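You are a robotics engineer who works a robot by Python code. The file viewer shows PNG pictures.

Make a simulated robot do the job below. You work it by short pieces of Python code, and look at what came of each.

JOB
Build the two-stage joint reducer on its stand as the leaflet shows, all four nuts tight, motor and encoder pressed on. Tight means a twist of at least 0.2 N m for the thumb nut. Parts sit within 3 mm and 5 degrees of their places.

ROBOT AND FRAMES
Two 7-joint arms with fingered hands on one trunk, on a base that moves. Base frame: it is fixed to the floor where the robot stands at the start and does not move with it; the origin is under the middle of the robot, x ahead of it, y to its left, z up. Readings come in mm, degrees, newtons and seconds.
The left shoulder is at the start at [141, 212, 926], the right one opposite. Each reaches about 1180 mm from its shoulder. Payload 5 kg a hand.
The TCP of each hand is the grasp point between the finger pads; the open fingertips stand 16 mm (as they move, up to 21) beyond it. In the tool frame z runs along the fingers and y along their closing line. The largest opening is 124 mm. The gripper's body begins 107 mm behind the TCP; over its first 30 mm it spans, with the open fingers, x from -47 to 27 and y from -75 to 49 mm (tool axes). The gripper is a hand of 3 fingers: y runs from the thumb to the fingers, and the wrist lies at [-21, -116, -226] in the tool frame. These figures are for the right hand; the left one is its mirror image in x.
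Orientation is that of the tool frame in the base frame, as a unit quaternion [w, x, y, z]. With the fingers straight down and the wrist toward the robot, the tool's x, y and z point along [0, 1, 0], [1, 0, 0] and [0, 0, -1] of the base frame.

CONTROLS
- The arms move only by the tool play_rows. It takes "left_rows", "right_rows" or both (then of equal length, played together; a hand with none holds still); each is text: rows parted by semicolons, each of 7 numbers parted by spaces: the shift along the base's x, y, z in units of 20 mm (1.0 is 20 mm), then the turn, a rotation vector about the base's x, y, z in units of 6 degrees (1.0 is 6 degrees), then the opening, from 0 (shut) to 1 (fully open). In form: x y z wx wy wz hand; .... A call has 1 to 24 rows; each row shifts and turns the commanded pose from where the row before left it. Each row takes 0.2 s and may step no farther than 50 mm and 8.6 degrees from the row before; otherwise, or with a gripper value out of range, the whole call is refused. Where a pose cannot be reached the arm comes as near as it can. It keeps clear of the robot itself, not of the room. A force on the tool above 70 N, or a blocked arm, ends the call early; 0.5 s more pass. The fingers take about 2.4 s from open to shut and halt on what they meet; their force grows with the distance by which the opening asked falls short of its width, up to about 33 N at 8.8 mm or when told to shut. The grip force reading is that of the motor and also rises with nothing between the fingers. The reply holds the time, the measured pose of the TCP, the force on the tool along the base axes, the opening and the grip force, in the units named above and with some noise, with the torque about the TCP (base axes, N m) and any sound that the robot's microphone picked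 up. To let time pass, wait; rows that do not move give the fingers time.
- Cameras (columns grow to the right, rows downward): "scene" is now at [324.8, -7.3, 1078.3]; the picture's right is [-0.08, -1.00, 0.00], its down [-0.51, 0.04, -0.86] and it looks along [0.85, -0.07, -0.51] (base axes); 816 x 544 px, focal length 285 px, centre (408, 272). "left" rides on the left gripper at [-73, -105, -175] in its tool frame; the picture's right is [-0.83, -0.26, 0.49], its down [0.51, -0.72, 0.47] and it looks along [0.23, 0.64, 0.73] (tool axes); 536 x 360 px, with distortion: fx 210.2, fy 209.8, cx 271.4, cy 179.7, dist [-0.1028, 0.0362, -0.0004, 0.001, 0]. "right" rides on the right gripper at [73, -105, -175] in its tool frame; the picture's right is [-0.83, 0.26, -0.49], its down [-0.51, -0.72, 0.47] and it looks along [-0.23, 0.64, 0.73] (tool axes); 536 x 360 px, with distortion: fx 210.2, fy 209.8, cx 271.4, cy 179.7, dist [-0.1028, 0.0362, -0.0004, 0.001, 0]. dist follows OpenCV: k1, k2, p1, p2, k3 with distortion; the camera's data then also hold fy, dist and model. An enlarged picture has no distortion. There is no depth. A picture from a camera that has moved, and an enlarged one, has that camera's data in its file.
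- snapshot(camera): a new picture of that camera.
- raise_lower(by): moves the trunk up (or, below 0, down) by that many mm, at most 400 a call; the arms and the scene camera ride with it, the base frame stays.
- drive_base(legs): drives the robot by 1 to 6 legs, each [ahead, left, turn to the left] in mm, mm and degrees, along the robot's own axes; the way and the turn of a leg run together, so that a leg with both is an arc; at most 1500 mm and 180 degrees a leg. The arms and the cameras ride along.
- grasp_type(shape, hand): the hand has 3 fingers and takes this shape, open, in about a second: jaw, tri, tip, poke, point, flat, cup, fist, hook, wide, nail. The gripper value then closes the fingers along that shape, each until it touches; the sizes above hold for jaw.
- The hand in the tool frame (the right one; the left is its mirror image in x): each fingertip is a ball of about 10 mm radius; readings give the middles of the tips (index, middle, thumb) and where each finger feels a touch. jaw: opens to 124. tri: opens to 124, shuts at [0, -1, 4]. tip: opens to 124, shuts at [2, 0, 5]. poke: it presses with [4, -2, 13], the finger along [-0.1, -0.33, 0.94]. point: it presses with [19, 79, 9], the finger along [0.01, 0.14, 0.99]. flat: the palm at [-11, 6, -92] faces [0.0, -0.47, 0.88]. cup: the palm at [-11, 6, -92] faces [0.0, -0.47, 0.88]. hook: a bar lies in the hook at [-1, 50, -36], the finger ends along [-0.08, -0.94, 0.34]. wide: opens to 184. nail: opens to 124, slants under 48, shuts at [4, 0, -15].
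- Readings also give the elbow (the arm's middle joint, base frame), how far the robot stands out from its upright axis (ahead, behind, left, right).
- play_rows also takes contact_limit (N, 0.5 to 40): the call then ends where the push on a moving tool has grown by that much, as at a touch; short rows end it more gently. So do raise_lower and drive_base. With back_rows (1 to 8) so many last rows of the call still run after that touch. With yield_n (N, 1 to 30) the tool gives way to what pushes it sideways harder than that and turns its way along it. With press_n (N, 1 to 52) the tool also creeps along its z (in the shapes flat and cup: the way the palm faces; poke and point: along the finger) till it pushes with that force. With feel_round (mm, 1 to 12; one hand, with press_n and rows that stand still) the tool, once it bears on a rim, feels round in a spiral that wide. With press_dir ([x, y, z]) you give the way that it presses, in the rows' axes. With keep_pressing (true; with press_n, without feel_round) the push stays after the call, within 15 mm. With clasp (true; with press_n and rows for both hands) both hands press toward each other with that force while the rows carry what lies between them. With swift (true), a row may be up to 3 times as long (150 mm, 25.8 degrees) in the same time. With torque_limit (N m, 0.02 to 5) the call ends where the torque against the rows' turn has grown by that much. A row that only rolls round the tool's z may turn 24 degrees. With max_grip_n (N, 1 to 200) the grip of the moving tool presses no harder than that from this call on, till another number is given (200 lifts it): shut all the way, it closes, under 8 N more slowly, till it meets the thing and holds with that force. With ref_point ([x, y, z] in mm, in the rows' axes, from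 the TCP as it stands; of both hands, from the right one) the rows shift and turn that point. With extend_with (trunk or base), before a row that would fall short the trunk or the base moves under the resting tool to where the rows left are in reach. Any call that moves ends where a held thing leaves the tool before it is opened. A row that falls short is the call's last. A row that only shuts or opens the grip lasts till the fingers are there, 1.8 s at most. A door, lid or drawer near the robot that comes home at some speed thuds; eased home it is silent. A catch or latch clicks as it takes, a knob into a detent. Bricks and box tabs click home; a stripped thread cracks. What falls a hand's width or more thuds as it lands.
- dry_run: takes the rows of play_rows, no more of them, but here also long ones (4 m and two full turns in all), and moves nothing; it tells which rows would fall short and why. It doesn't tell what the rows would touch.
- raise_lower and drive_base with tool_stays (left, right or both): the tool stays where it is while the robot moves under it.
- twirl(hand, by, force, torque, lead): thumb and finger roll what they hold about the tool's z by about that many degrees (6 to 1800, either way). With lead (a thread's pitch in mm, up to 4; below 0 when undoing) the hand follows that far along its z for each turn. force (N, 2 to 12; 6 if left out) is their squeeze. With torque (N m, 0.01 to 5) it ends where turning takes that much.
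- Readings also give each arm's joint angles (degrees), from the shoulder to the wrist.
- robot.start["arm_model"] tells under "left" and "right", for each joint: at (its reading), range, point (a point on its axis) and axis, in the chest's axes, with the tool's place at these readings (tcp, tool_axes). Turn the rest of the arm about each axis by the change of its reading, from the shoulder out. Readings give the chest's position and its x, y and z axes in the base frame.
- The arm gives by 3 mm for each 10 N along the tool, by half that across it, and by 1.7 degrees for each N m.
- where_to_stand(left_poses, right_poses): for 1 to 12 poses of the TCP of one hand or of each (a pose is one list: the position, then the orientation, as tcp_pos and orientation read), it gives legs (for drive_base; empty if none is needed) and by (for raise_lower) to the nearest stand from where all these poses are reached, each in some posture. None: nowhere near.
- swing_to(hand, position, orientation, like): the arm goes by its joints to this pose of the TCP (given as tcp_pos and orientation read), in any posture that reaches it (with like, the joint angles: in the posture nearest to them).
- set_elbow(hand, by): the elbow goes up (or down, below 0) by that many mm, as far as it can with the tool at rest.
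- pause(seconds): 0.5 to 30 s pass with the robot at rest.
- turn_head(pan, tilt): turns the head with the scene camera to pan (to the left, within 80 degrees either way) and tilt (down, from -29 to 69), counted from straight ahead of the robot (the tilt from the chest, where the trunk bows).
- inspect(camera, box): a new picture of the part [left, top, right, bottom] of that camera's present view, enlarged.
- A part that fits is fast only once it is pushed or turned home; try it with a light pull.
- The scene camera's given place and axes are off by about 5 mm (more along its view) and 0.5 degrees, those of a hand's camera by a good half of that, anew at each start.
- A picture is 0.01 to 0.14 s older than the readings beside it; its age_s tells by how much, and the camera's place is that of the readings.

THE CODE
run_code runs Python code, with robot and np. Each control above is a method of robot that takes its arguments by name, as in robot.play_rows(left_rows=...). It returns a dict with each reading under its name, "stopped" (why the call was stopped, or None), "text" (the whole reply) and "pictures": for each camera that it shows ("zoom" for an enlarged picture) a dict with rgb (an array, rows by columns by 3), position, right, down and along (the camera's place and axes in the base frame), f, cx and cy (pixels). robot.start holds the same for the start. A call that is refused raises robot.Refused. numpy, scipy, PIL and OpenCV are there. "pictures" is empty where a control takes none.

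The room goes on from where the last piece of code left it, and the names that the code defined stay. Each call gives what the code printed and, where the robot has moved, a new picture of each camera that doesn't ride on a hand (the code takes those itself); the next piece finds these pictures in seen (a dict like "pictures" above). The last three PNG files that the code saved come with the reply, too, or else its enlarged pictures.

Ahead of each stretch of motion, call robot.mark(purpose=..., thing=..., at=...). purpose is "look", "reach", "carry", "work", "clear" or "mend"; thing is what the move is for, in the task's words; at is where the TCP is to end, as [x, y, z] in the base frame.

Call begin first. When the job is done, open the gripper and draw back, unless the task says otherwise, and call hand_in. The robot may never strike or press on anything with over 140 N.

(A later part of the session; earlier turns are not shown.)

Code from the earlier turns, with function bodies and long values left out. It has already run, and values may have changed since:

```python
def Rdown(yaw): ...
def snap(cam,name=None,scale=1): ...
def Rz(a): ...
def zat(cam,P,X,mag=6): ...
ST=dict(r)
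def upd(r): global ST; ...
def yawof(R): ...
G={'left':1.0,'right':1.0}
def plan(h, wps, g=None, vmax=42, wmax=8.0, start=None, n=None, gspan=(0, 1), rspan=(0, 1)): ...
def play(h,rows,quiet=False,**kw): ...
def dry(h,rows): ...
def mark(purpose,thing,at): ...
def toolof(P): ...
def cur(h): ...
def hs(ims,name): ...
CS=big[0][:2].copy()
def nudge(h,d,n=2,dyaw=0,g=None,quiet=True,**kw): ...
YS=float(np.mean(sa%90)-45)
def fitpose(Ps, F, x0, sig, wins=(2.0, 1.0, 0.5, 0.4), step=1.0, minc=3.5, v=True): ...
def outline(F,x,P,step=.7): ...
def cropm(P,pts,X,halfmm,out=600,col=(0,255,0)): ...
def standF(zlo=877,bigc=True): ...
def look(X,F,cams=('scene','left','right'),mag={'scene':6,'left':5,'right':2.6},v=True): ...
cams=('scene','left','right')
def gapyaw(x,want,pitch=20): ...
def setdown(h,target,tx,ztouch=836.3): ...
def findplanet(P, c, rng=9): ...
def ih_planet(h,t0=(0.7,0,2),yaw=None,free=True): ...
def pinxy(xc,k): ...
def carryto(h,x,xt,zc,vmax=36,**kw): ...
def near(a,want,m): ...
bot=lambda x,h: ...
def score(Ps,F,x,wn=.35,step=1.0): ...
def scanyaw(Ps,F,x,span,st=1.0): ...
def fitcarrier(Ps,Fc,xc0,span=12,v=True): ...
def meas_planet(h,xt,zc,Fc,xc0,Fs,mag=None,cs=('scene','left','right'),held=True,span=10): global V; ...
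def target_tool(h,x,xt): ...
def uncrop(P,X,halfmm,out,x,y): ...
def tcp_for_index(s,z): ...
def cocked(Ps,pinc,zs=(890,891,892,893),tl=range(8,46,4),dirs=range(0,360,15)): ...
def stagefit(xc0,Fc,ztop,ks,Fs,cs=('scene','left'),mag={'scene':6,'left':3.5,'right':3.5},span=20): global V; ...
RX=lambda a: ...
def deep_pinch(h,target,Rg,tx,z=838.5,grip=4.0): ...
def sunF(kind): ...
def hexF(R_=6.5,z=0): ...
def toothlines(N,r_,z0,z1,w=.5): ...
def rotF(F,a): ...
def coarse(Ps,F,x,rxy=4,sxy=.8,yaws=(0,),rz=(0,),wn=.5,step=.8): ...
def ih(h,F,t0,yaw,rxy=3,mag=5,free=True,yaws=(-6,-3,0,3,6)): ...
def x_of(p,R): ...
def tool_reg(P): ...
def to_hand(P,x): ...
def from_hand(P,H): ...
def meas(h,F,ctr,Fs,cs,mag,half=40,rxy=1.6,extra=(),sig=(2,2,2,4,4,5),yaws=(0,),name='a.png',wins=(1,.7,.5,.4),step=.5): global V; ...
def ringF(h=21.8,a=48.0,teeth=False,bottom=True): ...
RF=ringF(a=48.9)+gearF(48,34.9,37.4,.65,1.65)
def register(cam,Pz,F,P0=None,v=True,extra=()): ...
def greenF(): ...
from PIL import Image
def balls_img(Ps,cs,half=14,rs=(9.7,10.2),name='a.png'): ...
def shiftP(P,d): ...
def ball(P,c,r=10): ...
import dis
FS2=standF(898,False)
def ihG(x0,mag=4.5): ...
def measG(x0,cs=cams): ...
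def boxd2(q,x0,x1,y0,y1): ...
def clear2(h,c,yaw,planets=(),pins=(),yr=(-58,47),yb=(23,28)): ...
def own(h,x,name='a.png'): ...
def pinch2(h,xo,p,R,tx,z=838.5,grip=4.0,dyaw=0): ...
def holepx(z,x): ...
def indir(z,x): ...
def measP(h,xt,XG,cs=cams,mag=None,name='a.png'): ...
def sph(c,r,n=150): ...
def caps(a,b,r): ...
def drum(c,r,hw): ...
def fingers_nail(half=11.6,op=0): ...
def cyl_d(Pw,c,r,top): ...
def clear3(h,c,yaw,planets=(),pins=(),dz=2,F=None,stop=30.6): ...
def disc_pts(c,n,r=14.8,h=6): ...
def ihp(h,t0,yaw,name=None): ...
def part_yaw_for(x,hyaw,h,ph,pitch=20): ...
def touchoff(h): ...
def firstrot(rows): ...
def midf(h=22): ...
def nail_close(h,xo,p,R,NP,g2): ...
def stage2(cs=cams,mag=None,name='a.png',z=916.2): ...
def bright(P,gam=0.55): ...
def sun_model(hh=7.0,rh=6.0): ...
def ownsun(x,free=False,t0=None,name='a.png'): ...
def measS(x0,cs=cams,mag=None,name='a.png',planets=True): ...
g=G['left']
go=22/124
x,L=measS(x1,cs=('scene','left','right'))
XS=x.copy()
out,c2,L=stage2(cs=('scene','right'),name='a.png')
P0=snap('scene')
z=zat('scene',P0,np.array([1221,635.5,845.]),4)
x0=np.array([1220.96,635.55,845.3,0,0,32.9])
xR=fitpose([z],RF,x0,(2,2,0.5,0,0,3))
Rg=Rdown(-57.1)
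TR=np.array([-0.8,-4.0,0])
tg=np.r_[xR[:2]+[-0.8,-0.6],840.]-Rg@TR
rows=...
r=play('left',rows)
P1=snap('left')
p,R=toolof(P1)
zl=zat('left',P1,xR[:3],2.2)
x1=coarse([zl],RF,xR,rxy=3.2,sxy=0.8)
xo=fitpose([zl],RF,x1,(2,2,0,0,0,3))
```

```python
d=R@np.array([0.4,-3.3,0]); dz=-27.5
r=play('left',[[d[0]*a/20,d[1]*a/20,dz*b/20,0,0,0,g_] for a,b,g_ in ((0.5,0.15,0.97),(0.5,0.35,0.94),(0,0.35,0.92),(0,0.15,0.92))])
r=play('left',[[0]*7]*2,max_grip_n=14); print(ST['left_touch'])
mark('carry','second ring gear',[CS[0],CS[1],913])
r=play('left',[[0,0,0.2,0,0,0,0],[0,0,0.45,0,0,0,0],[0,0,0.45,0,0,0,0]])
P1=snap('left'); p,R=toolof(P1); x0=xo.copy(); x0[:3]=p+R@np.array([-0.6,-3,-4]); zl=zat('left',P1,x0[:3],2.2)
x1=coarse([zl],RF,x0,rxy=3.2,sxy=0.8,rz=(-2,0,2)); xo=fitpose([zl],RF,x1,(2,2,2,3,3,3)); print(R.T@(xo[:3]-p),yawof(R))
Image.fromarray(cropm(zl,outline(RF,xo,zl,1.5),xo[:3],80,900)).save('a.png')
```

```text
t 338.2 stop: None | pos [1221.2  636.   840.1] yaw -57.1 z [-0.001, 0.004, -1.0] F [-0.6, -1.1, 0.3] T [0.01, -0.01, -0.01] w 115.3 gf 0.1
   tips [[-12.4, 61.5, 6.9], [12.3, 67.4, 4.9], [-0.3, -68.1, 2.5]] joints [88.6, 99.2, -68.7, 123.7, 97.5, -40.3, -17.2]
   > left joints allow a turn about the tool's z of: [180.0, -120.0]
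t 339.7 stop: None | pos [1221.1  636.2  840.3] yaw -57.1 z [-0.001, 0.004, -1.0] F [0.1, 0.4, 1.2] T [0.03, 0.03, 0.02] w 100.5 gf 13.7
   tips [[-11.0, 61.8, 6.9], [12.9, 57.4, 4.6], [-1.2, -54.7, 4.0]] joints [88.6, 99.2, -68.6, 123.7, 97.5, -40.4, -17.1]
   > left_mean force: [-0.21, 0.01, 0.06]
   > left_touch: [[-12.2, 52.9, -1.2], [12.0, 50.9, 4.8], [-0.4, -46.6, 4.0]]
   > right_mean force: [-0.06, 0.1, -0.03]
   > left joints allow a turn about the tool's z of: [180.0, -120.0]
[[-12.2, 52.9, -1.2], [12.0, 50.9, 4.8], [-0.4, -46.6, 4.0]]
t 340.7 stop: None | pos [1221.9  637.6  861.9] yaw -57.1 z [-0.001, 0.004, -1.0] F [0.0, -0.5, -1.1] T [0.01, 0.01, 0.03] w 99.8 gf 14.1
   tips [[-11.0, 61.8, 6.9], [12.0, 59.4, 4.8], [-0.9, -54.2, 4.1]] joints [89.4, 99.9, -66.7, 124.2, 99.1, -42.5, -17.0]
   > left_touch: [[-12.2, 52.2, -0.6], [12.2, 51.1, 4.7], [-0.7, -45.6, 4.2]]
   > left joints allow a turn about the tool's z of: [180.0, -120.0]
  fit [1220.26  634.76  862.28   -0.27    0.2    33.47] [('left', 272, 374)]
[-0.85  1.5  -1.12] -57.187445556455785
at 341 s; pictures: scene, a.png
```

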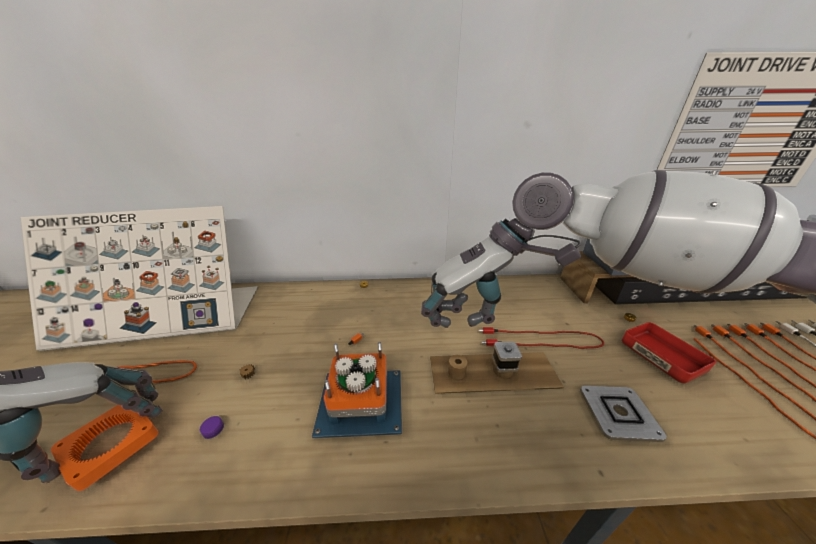

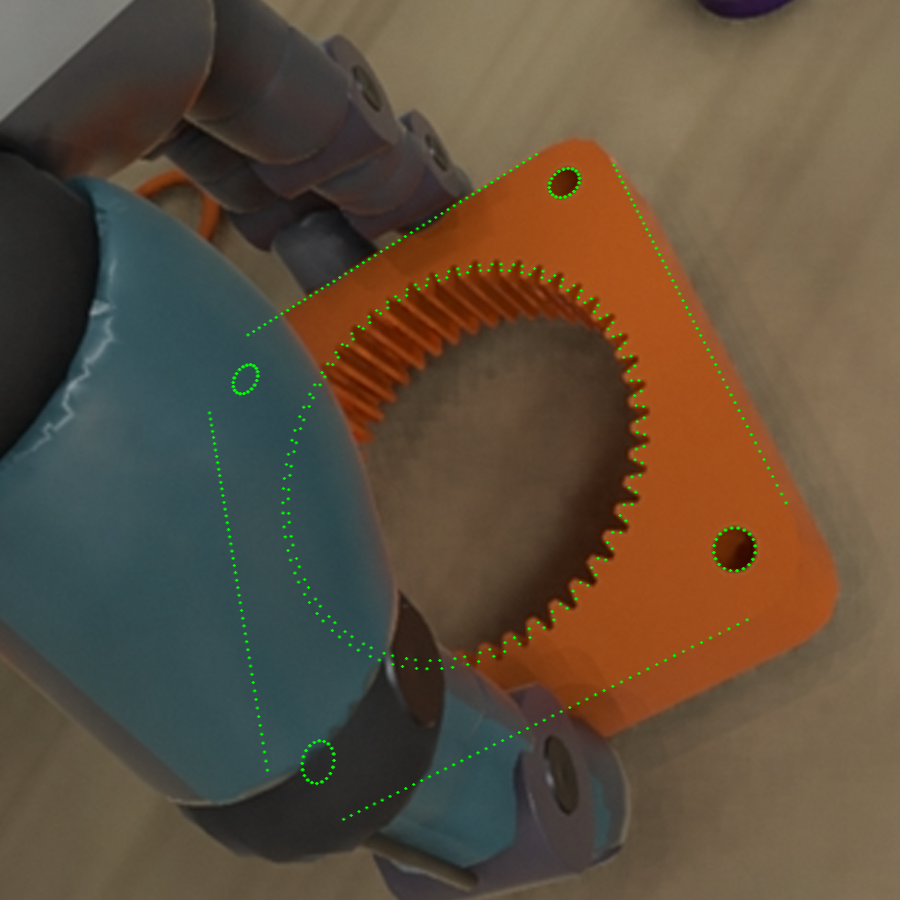

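```python
xx=xo.copy(); xx[3:5]=0
xt=np.array([CS[0],CS[1],963.5,0,0,YS])
pt,Rt_=target_tool('left',xx,xt); p,R=cur('left')
rows=plan('left',[(p+np.array([0,-35,35.]),None),(np.array([1205,470,962.]),None),(np.r_[pt[:2]+np.array([12,45]),976],None),(np.r_[pt[:2],972],None),(pt,Rt_)],vmax=36,rspan=(0.05,0.8),start=(p,R)); print(len(rows),pt,yawof(Rt_))
assert dry('left',rows[:24])
r=play('left',rows); print(ST.get('left_touch'))
def measR(x0,F=RF,h=21.8,cs=cams,Fs=None,name='a.png',rxy=3.2,half=75,extra=()):
    ctr=np.r_[CS[:2],x0[2]-18]
    L=look(ctr,Fs or FS2,cams=cs,mag={'scene':4,'left':2.0,'right':2.6},v=True); Ps=[L[c] for c in cs]
    x1=coarse(Ps,F,x0,rxy=rxy,sxy=0.8,rz=(-3,-1.5,0,1.5,3),yaws=(-1,0,1))
    x1=fitpose(Ps,F,x1,(2,2,2,3,3,3))
    hs([cropm(P,outline(F,x1,P,1.5),ctr,half,600) for P in Ps],name)
    b=bot(x1,h); print('part',x1,'bottom',b,'off',b[:2]-CS[:2],'dyaw',x1[5]-YS)
    return x1,L
if r['stopped'] is None: x,L=measR(xt)
```

```text
17 [1144.78  254.09  962.38] -112.86210896471418
t 344.5 stop: None | pos [1146.5  254.1  961.4] yaw -112.6 z [-0.004, 0.001, -1.0] F [0.6, 0.2, -1.2] T [-0.02, -0.02, -0.05] w 98.5 gf 13.9
   tips [[-11.2, 62.2, 7.1], [12.0, 59.4, 4.8], [-0.9, -54.2, 4.1]] joints [105.8, 48.0, -61.8, 117.3, 102.6, -75.1, -26.4]
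   > left_touch: [[-12.9, 52.4, -0.6], [12.0, 52.1, 5.4], [0.2, -45.4, 3.9]]
   > left joints allow a turn about the tool's z of: [160.0, -190.0]
[[-12.9, 52.4, -0.6], [12.0, 52.1, 5.4], [0.2, -45.4, 3.9]]
  reg scene [ 0.62 -0.12 -0.63  0.04 -0.01 -0.08] screws [0.13, 0.03, 0.06] edges [(152, 220)]
  reg left [-0.26  0.99  2.36  0.04 -0.1  -0.07] screws [0.07, 0.07, 0.07] edges [(40, 116)]
  reg right [-0.54  0.95  1.75  0.09  0.11  0.04] screws [0.03, 0.15] edges [(57, 157)]
  fit [1144.72  254.39  965.69   -0.06   -0.11  -22.15] [('scene', 365, 536), ('left', 263, 394), ('right', 275, 471)]
part [1144.72  254.39  965.69   -0.06   -0.11  -22.15] bottom [1144.76  254.36  943.89] off [1.35 1.32] dyaw 0.05422540151051436
at 345 s; pictures: scene, a.png
```

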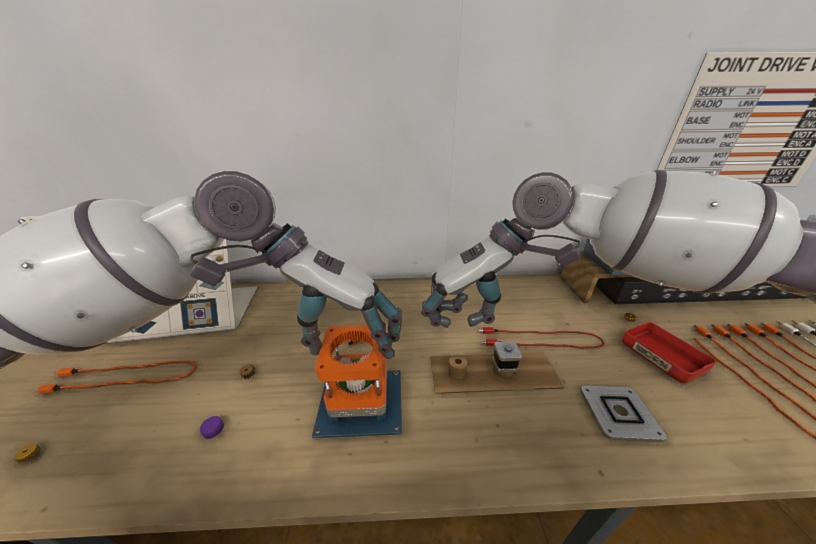

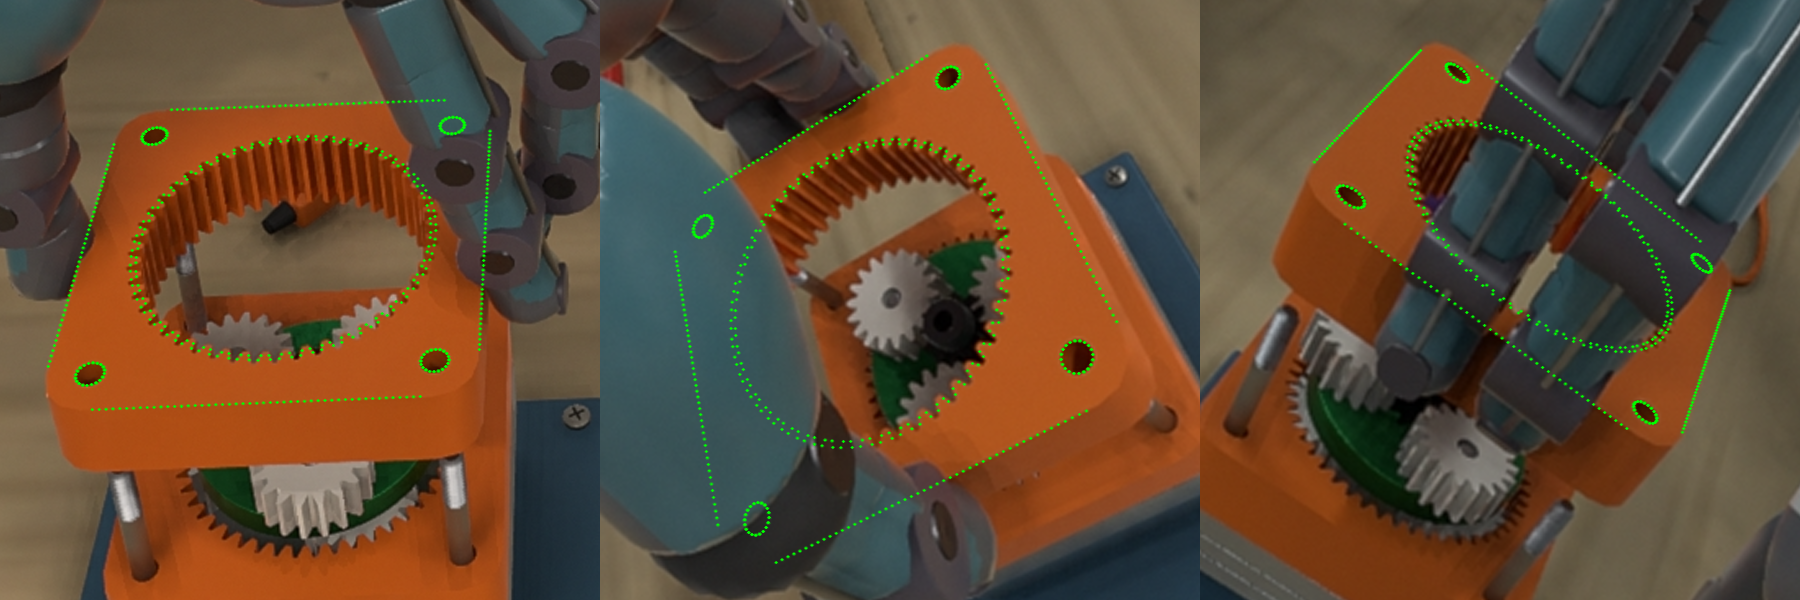

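```python
d=np.array([-1.2,-1.2,-7.0])
r=nudge('left',d,n=3)
x1=x.copy(); x1[:3]+=d
x,L=measR(x1,rxy=1.6)
```

```text
reg scene [ 1.01 -0.17 -0.97  0.05 -0.01 -0.13] screws [0.24, 0.08, 0.12] edges [(128, 185)]
  reg left [ 0.61  0.89  2.05  0.02 -0.01  0.01] screws [0.04, 0.05, 0.03] edges [(36, 111)]
  reg right [0.07 0.94 1.49 0.08 0.19 0.04] screws [0.12, 0.13] edges [(85, 169)]
  fit [1144.37  252.82  959.84   -0.11    0.08  -22.15] [('scene', 288, 527), ('left', 269, 392), ('right', 313, 509)]
part [1144.37  252.82  959.84   -0.11    0.08  -22.15] bottom [1144.35  252.78  938.04] off [ 0.93 -0.26] dyaw 0.05574126533224444
at 345 s; pictures: scene, a.png
```

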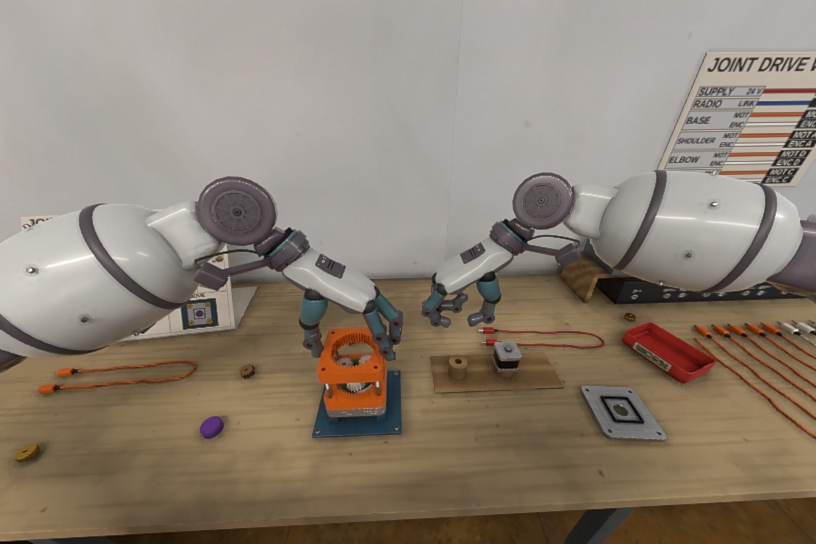

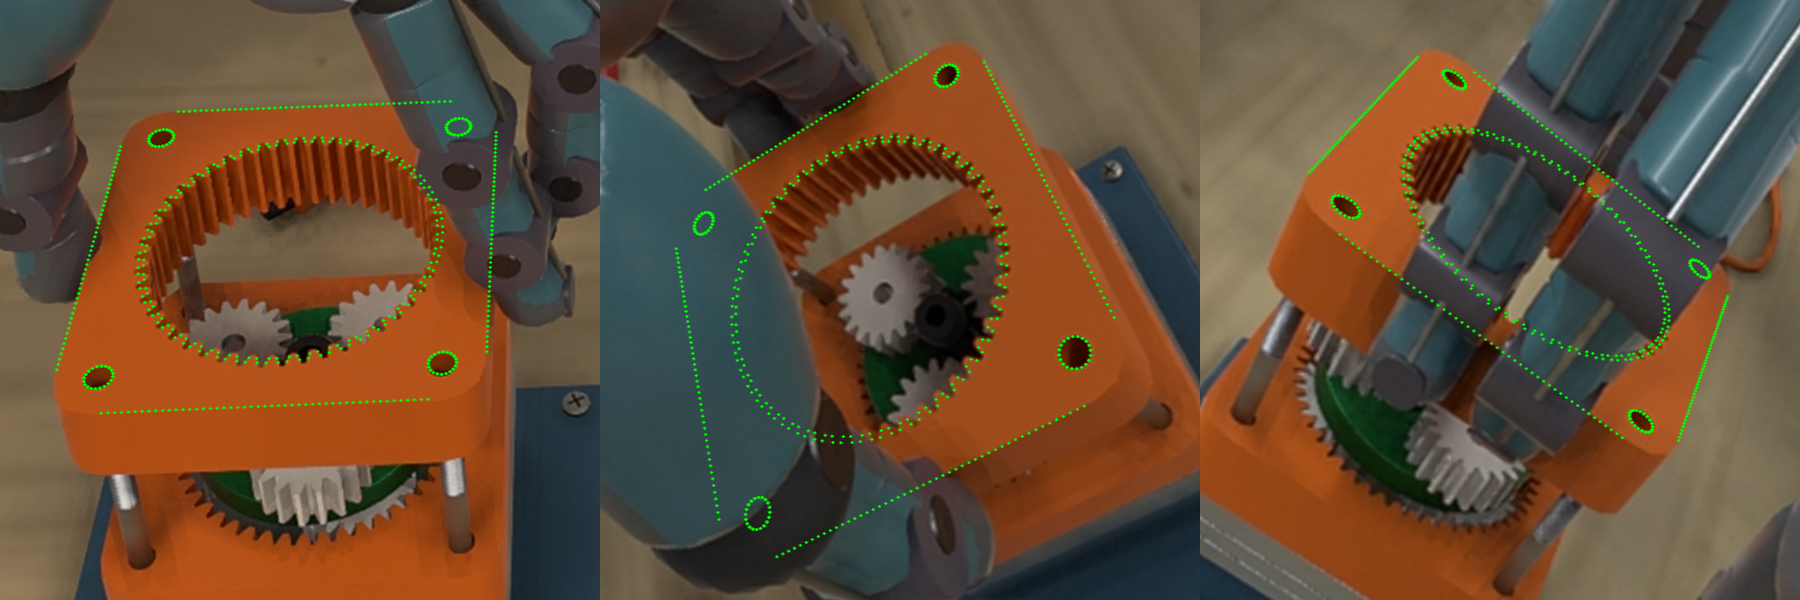

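```python
z0=ST['left_tcp_pos'][2]
rows=[[-0.8/20,0.2/20,-1.5/20,0,0,0,0]]+[[0,0,-2.0/20,0,0,0,0]]*3+[[0,0,-4/20,0,0,0,0]]*2+[[0,0,-3.5/20,0,0,-0.3/6,0]]+[[0,0,-2/20,0,0,0,0]]*4+[[0,0,-3.5/20,0,0,0,0]]*4
r=play('left',rows,contact_limit=5)
x1=x.copy(); x1[:2]=CS[:2]; x1[2]-=z0-ST['left_tcp_pos'][2]
FS3=standF(920,False)
x,L=measR(x1,rxy=0.8,Fs=FS3)
```

```text
t 348.9 stop: None | pos [1145.5  253.2  915.5] yaw -112.6 z [-0.002, 0.0, -1.0] F [-0.9, -0.1, -1.3] T [0.01, 0.0, -0.02] w 98.5 gf 14.6
   tips [[-11.2, 62.2, 7.1], [13.2, 58.7, 5.0], [0.5, -53.5, 3.6]] joints [101.7, 48.4, -63.0, 117.8, 99.1, -72.6, -28.1]
   > left_touch: [[-12.6, 51.6, 0.6], [11.9, 52.2, 5.6], [0.9, -46.3, 3.8]]
   > left joints allow a turn about the tool's z of: [160.0, -170.0]
  reg scene [ 0.75 -0.35 -0.68  0.03 -0.   -0.05] screws [0.06, 0.02] edges [(43, 49)]
  reg left [ 0.74  0.55  2.82 -0.03 -0.03 -0.02] screws [0.03, 0.03, 0.01] edges [(32, 53)]
  reg right [-0.25  1.52  1.34  0.04  0.13 -0.03] screws [0.13, 0.07] edges [(45, 94)]
  fit [1143.64  253.35  918.58   -0.16   -0.55  -22.27] [('scene', 318, 494), ('left', 240, 382), ('right', 236, 480)]
part [1143.64  253.35  918.58   -0.16   -0.55  -22.27] bottom [1143.85  253.29  896.78] off [0.43 0.25] dyaw -0.0583876547190485
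at 349 s; pictures: scene, a.png
```

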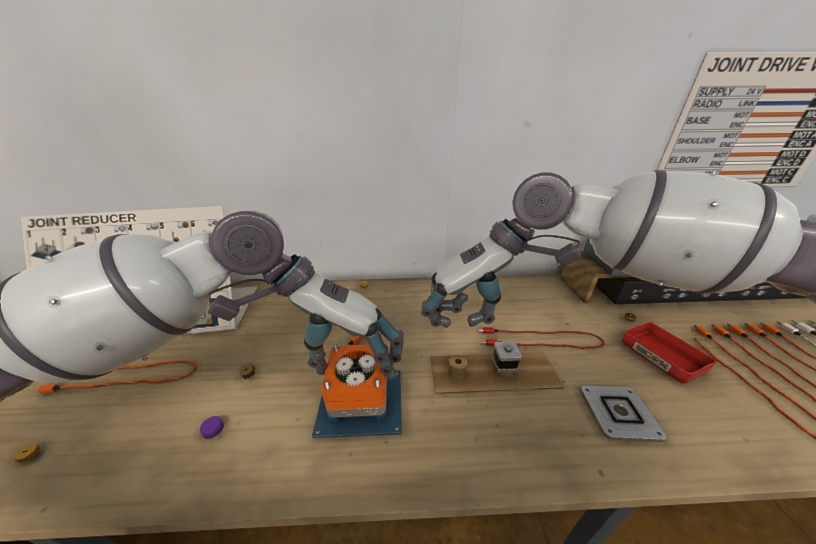

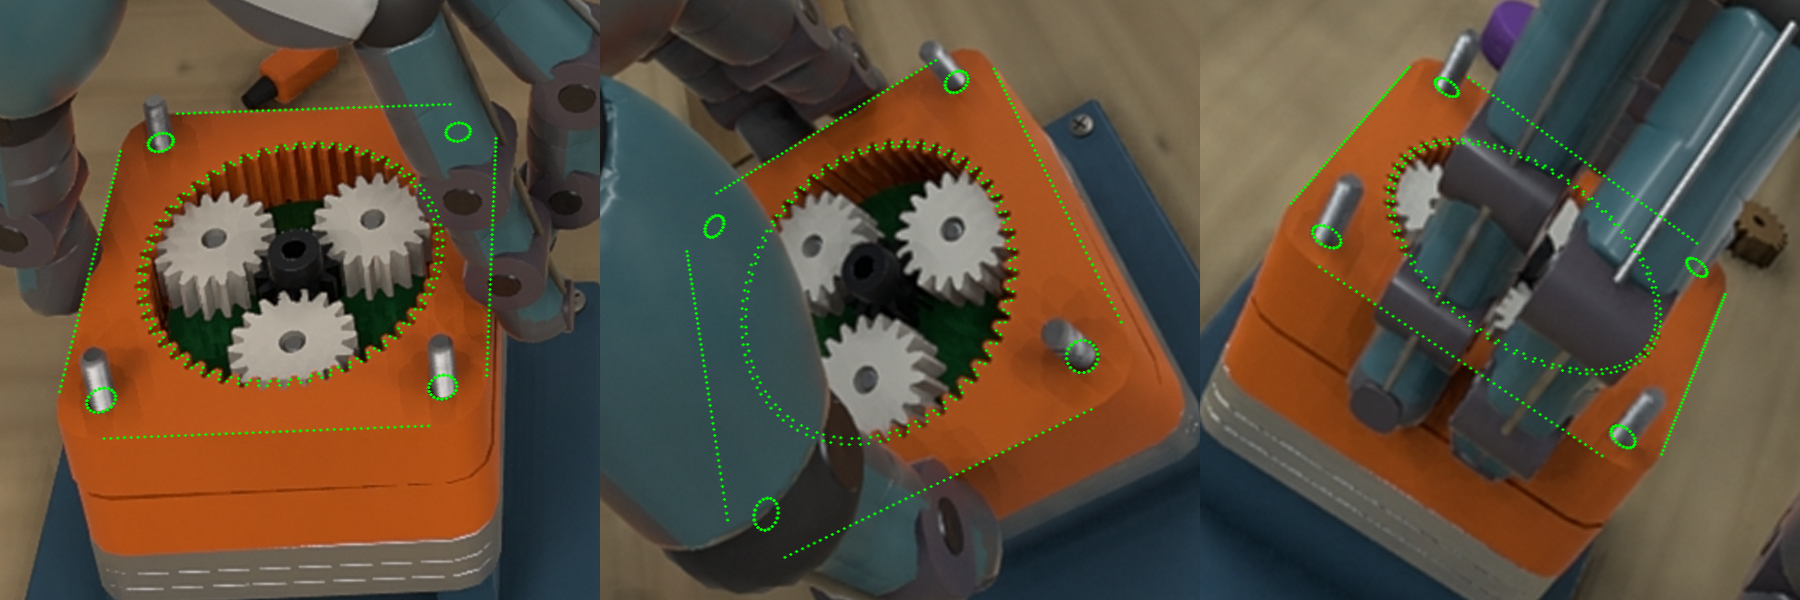

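```python
r=play('left',[[0,0,-0.8/20,0,0,0,0]]*2,contact_limit=4)
mark('clear','second ring gear',[1246,450,930])
go=114/124
r=play('left',[[0,0,0,0,0,0,go]],quiet=True)
p,R=cur('left')
rows=plan('left',[(p+np.array([0,0,36.]),None),(p+np.array([20,50,52.]),None),(np.array([1240,450,935.]),Rdown(-108))],vmax=36,start=(p,R))
r=play('left',rows)
x,L=measR(x,rxy=0.8,Fs=FS3)
out,c2,L=stage2(cs=('scene','right'),name='b.png')
x1=XS.copy(); XS,L=measS(x1,name='c.png'); print(XS[:2]-CS[:2])
```

```text
t 349.6 stop: None | pos [1144.7  253.8  913.4] yaw -112.6 z [-0.002, -0.002, -1.0] F [-0.3, -0.6, -0.3] T [-0.06, 0.05, 0.0] w 98.5 gf 13.9
   tips [[-11.2, 62.2, 7.1], [13.2, 58.7, 5.0], [0.5, -53.5, 3.6]] joints [101.6, 48.4, -63.1, 117.7, 99.0, -72.5, -28.2]
   > left_touch: [[-11.8, 51.9, 0.0], [11.6, 52.2, 5.2], [0.4, -45.8, 4.1]]
   > left joints allow a turn about the tool's z of: [160.0, -170.0]
t 353.7 stop: None | pos [1241.9  448.6  936.7] yaw -108.2 z [0.002, 0.002, -1.0] F [-0.1, -0.4, 0.2] T [-0.03, -0.01, -0.01] w 114.7 gf 0.0
   tips [[-11.7, 66.3, 5.4], [11.6, 67.1, 5.3], [-0.9, -68.1, 3.9]] joints [98.2, 67.7, -56.0, 111.0, 112.0, -77.8, -48.2]
   > left joints allow a turn about the tool's z of: [140.0, -190.0]
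  reg scene [ 0.87 -0.33 -0.73  0.03 -0.   -0.06] screws [0.06, 0.02, 0.01] edges [(53, 62)]
  reg left [ 0.08 -0.96  2.35 -0.01 -0.11 -0.04] screws [0.18, 0.08] edges [(51, 96)]
  reg right [-1.06  1.37  1.44  0.01 -0.03  0.02] screws [0.14, 0.05] edges [(49, 96)]
  fit [1143.3   253.41  917.66   -0.12   -0.    -22.16] [('scene', 361, 602), ('left', 370, 617), ('right', 418, 627)]
part [1143.3   253.41  917.66   -0.12   -0.    -22.16] bottom [1143.31  253.36  895.86] off [-0.11  0.32] dyaw 0.049870003165715104
  reg scene [ 0.97 -0.09 -0.73  0.    0.01 -0.06] screws [0.05, 0.05, 0.03] edges [(116, 130)]
  reg right [-0.32  1.15  1.4   0.04  0.05  0.09] screws [0.1, 0.07] edges [(35, 144)]
centre [1142.94  253.54] [-0.47  0.5 ]
0 r 22.69 phi 44.07 psi 15.04 want 17.32 z 916.42 tilt [ 0.36 -0.24] sun gap 27.6
1 r 22.74 phi 163.94 psi 13.71 want 17.54 z 916.34 tilt [ 0.35 -0.22] sun gap 29.3
2 r 22.76 phi 284.11 psi 16.28 want 17.27 z 916.38 tilt [ 0.12 -0.48] sun gap 25.8
  fit [1141.69  253.13  916.03   -0.08    0.69   15.42] [('scene', 426, 715), ('left', 339, 779), ('right', 415, 745)]
sun [1141.69  253.13  916.03   -0.08    0.69   15.42] bottom [1141.55  253.11  904.04] gap angle 0.4174703619956972
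[-1.72  0.09]
at 354 s; pictures: scene, a.png, b.png, c.png
```

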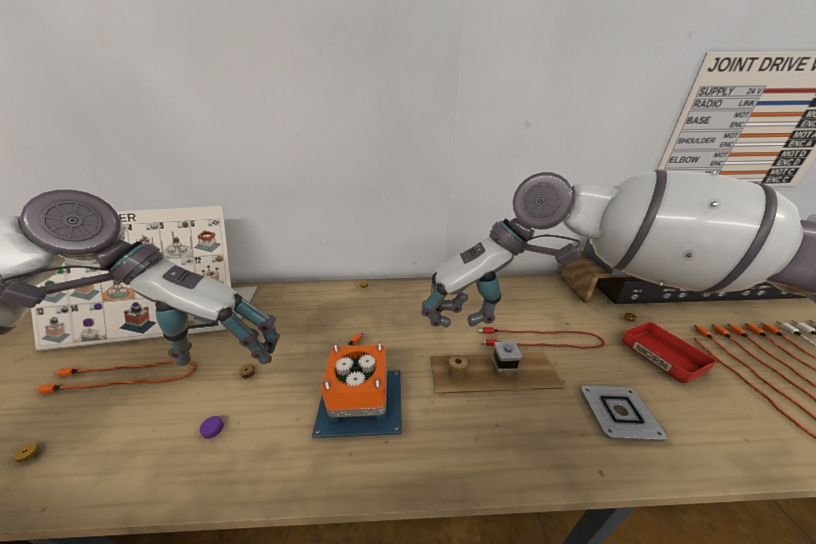

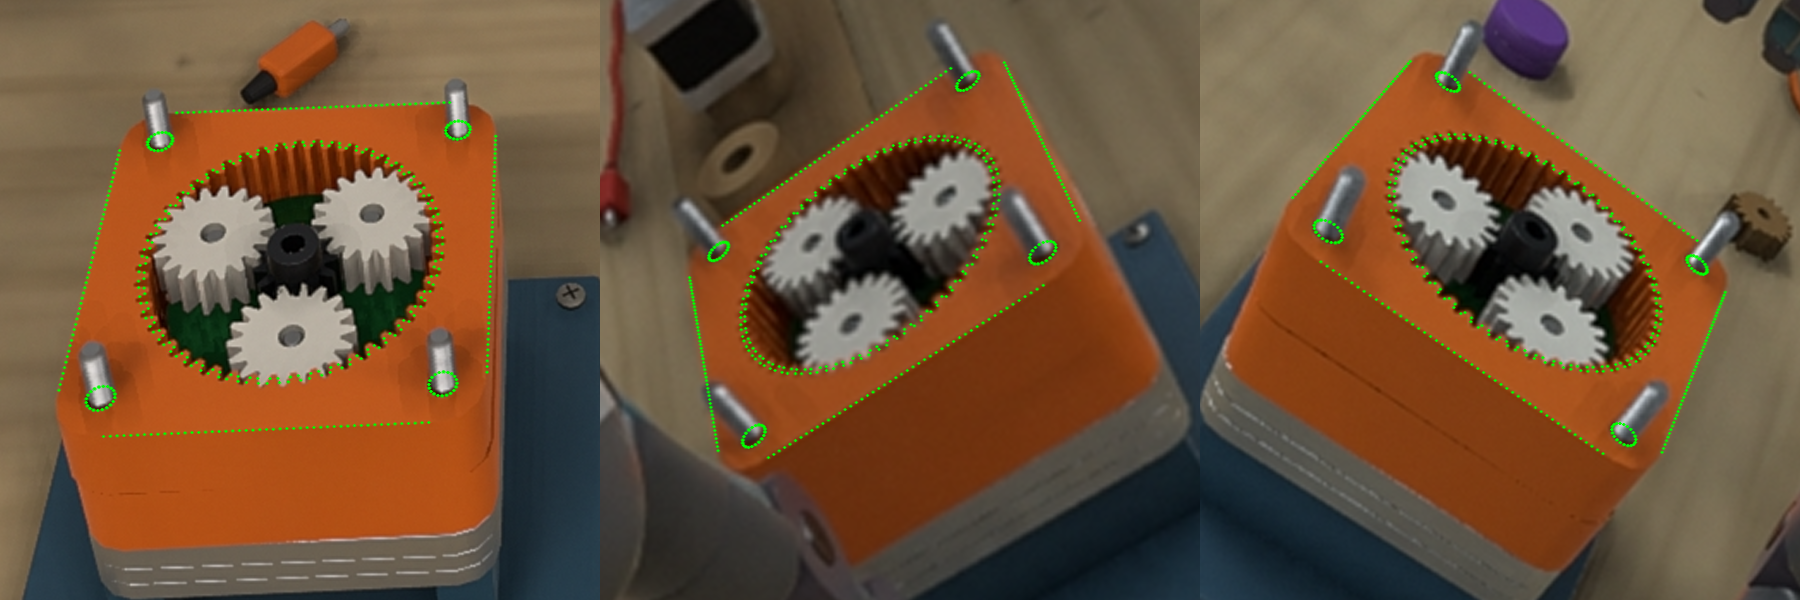

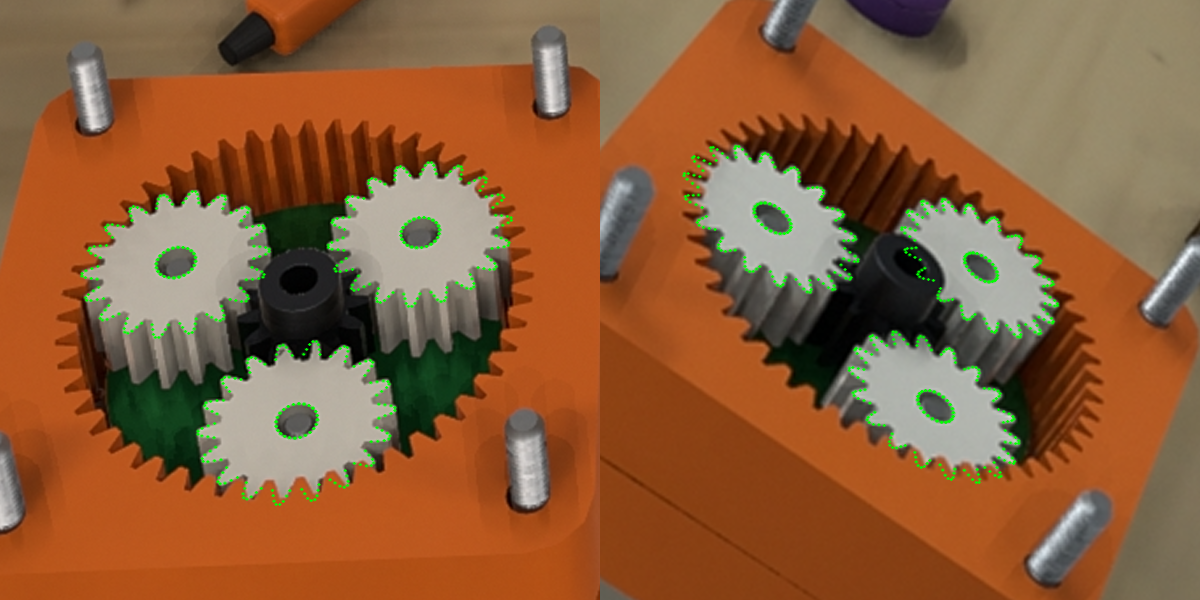

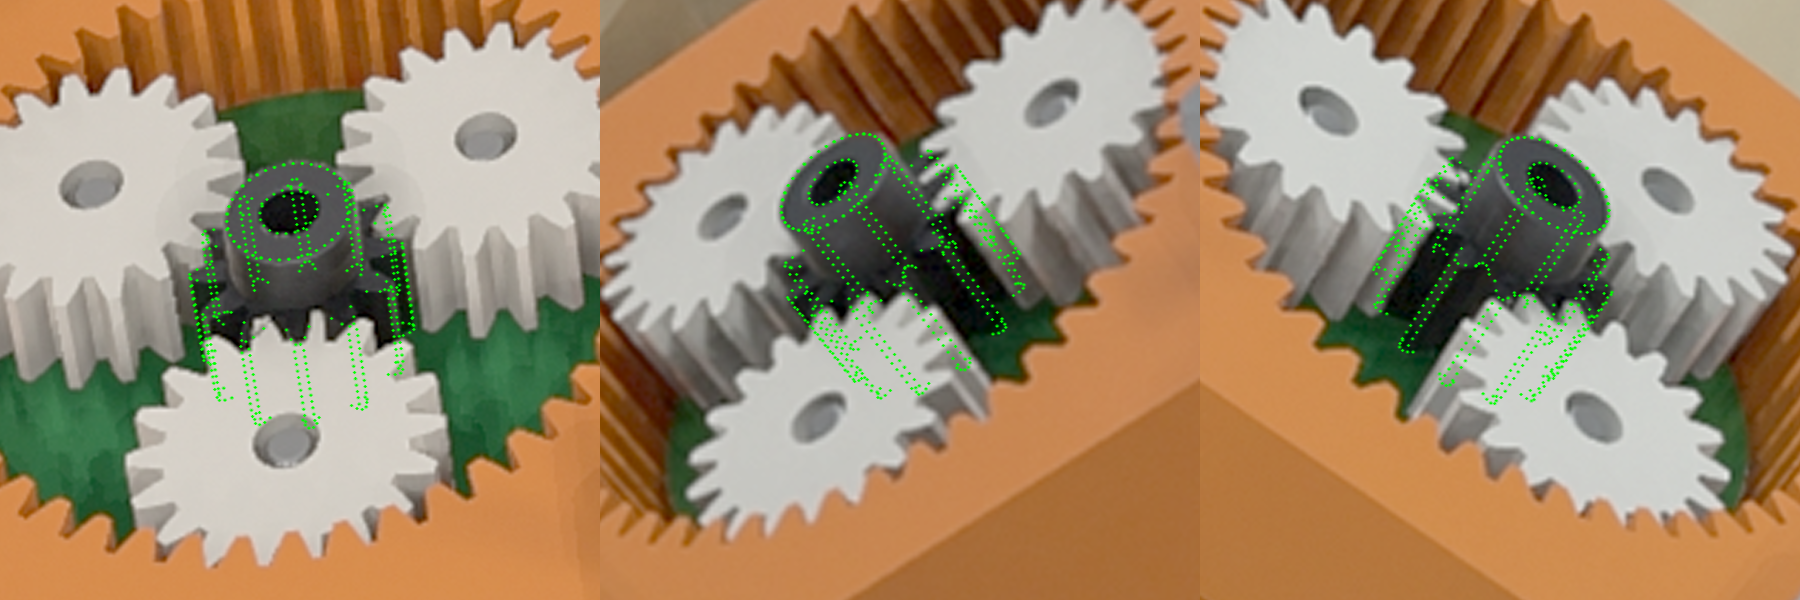

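```python
XR2=x.copy()
def sq(a,z,m=3):
    return [('line',Rz(90*k)@np.array([a,-a+m,z]),Rz(90*k)@np.array([a,a-m,z])) for k in range(4)]
def coverF(a=48.5,fo=24.3,fi=21.7,fh=4.0,rc=11.5,frame=True):
    F=[('circ',(sx*38.9,sy*38.9,0),3.3) for sx in (1,-1) for sy in (1,-1)]*2+sq(a,0,11)+[('circ',(0,0,0),rc)]
    if frame: F+=sq(fo,fh,1)+sq(fi,fh,1)
    return F
P0=snap('scene'); zc=zat('scene',P0,np.array([928.6,-159,830.]),6)
x0=np.array([928.6,-159,830.3,0,0,-27.8])
F0=[('circ',(sx*38.9,sy*38.9,0),3.3) for sx in (1,-1) for sy in (1,-1)]
x1=coarse([zc],F0,x0,rxy=4,sxy=0.8,yaws=(-2,-1,0,1,2)); xC=fitpose([zc],F0,x1,(2,2,0,0,0,3)); print(xC)
for nm,rng,mk in (('a',np.arange(46,51,.1),lambda v:sq(v,0,11)),('rc',np.arange(9,13,.1),lambda v:[('circ',(0,0,0),v)])):
    s=[score([zc],mk(v),xC,wn=0.2) for v in rng]; print(nm,rng[np.argmax(s)])
S=np.array([[score([zc],sq(a,h,1),xC,wn=0.2) for a in np.arange(20,26.5,.2)] for h in np.arange(2,7,.25)])
for i in np.argsort(-S.ravel())[:8]:
    a,b=np.unravel_index(i,S.shape); print('h',2+.25*a,'a',round(20+.2*b,1),round(S[a,b]))
Image.fromarray(cropm(zc,outline(coverF(),xC,zc,1.5),xC[:3],95,1100)).save('a.png')
```

```text
fit [ 929.19 -158.99  830.3     0.      0.    -27.71] [('scene', 55, 78)]
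[ 929.19 -158.99  830.3     0.      0.    -27.71]
a 49.00000000000004
rc 11.399999999999991
h 3.5 a 25.8 1534
h 3.5 a 26.0 1489
h 3.25 a 25.8 1487
h 3.25 a 26.0 1478
h 3.75 a 25.8 1405
h 3.5 a 25.6 1364
h 3.75 a 26.0 1341
h 3.25 a 26.2 1315
at 354 s; pictures: a.png
```

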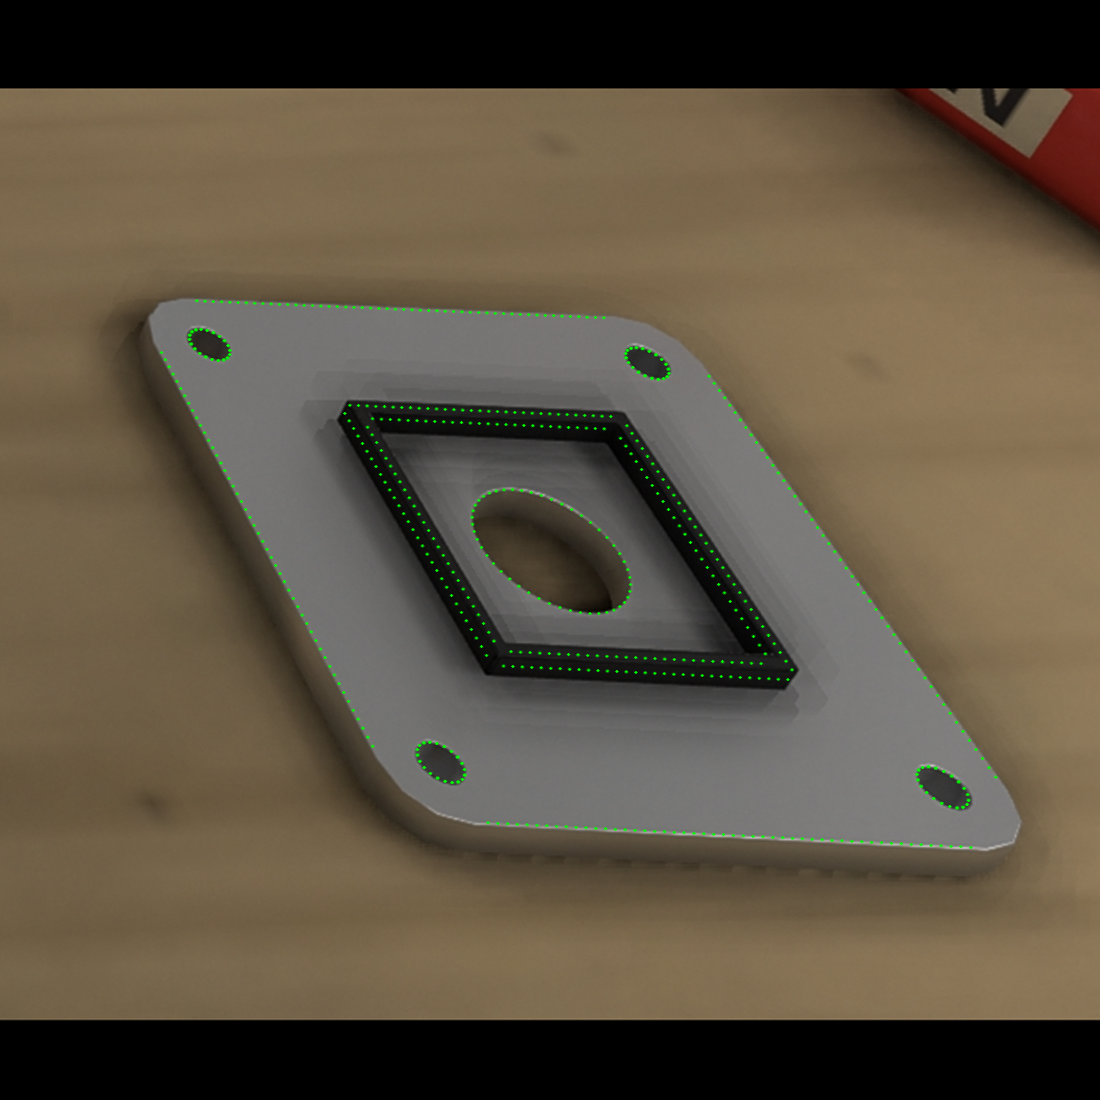

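```python
NCv=np.array([2.8,-2.0,-8.3])
Rg=Rdown(62.3)@RX(-1.8); tg=xC[:3]+np.array([-1,-1,0])-Rg@NCv
p,R=cur('right')
mark('reach','cover',list(tg))
rows=plan('right',[(np.array([1075,-10,935.]),None),(np.array([965,-130,885.]),None),(tg+np.array([0,0,15.]),Rg)],g=47/124,vmax=38,start=(p,R),gspan=(0,0.5))
assert dry('right',rows)
r=play('right',rows)
P1=snap('right'); p,R=toolof(P1); zr=zat('right',P1,xC[:3],2.6)
x1=coarse([zr],F0,xC,rxy=4,sxy=0.8); xo=fitpose([zr],coverF(a=49,frame=False),x1,(2,2,0,0,0,3)); print(R.T@(xo[:3]-p),yawof(R))
zr5=zat('right',P1,xC[:3]+[0,0,4],4.2)
Image.fromarray(cropm(bright(zr5,0.6),outline(coverF(49,24.8,21.5,4),xo,zr5,2.5),xo[:3],48,1100)).save('a.png')
P0=snap('scene'); zc=zat('scene',P0,xC[:3]+[0,0,10],6); Image.fromarray(zc['rgb']).save('b.png')
```

```text
t 356.5 stop: None | pos [ 930.1 -162.5  837.3] yaw 62.3 z [0.01, 0.024, -1.0] F [-0.3, -0.2, 0.9] T [-0.01, 0.01, 0.02] w 48.4 gf 0.1
   tips [[2.9, 32.4, -14.6], [-12.9, -3.6, -56.9], [2.4, -33.7, -15.2]] joints [108.5, 88.5, -84.4, 114.9, 121.1, -62.6, -67.2]
   > right joints allow a turn about the tool's z of: [190.0, -140.0]
  fit [ 928.22 -161.26  830.3     0.      0.    -27.82] [('right', 192, 282)]
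[ 1.09 -2.47  6.09] 62.60624145299869
at 357 s; pictures: scene, a.png, b.png
```

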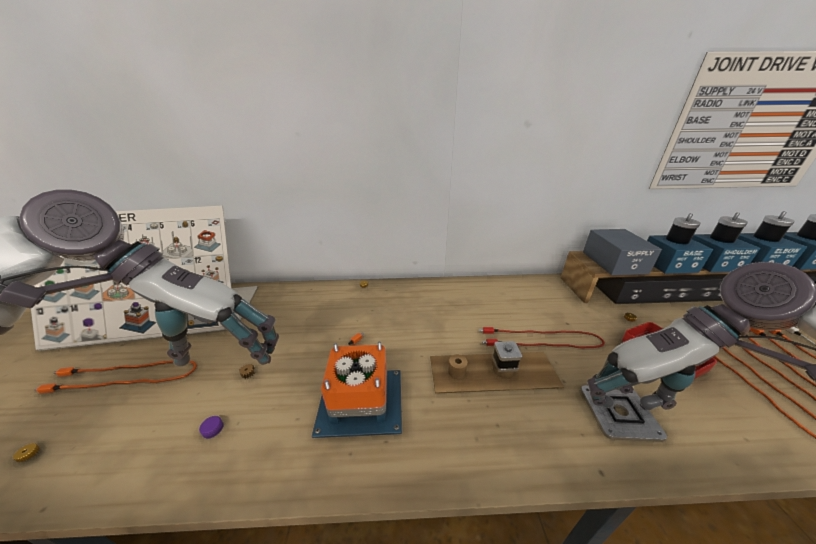

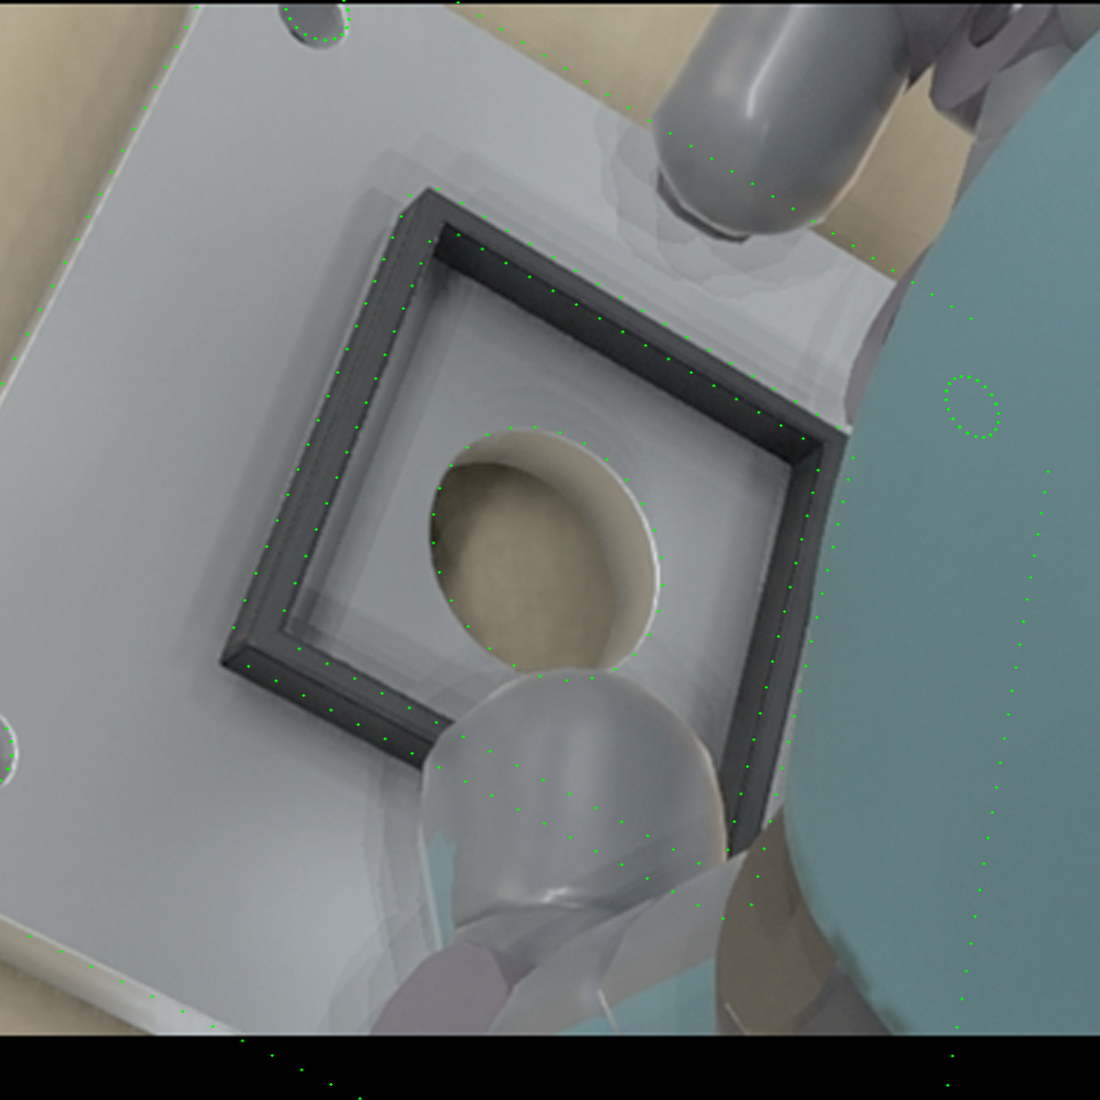

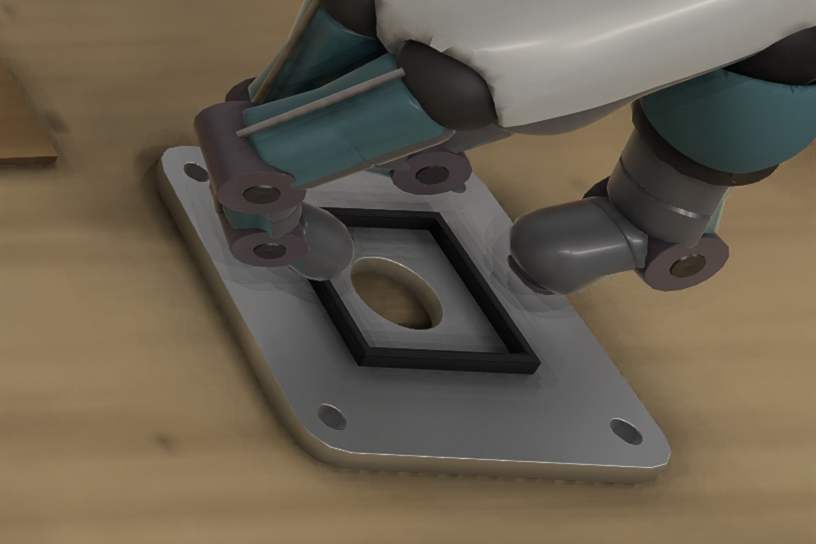

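```python
g=G['right']; d=R@np.array([-1.1,-0.2,0]); w=-0.4/6
r=play('right',[[d[0]/40,d[1]/40,-0.2,0,0,w/2,g]]*2+[[0,0,-0.15,0,0,0,g]],quiet=True)
r=play('right',[[0,0,-0.09,0,0,0,g]]*3,contact_limit=3); touchoff('right')
P1=snap('right'); p,R=toolof(P1); zr=zat('right',P1,xC[:3],2.6)
xo=fitpose([zr],coverF(a=49,frame=False),xo,(2,2,0,0,0,3)); print(R.T@(xo[:3]-p),yawof(R))
zr5=zat('right',P1,xC[:3]+[0,0,4],4.2)
Image.fromarray(cropm(bright(zr5,0.6),[],xo[:3],48,900)).save('a.png')
P0=snap('scene'); zc=zat('scene',P0,xC[:3]+[0,0,10],6); Image.fromarray(zc['rgb']).save('b.png')
```

```text
t 358.8 stop: stopped in row 3 (right hand): the force on the tool changed by as much as was asked; the commanded pose now lies on the row's line, as far along as the tool got | pos [ 931.6 -161.5  824.8] yaw 62.1 z [0.01, 0.022, -1.0] F [-0.3, 0.5, 0.5] T [-0.01, 0.0, 0.01] w 47.9 gf 0.0
   tips [[2.6, 34.2, -15.1], [-12.9, -3.6, -56.9], [2.4, -33.7, -15.2]] joints [107.1, 88.1, -84.8, 114.5, 120.6, -61.0, -67.5]
   > right joints allow a turn about the tool's z of: [190.0, -140.0]
   > stopped in row 3 (right hand): the force on the tool changed by as much as was asked; the commanded pose now lies on the row's line, as far along as the tool got
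no touch
  fit [ 928.98 -160.79  830.3     0.      0.    -27.69] [('right', 231, 320)]
[ 2.46 -1.45 -6.54] 62.09386737962175
at 359 s; pictures: scene, a.png, b.png
```

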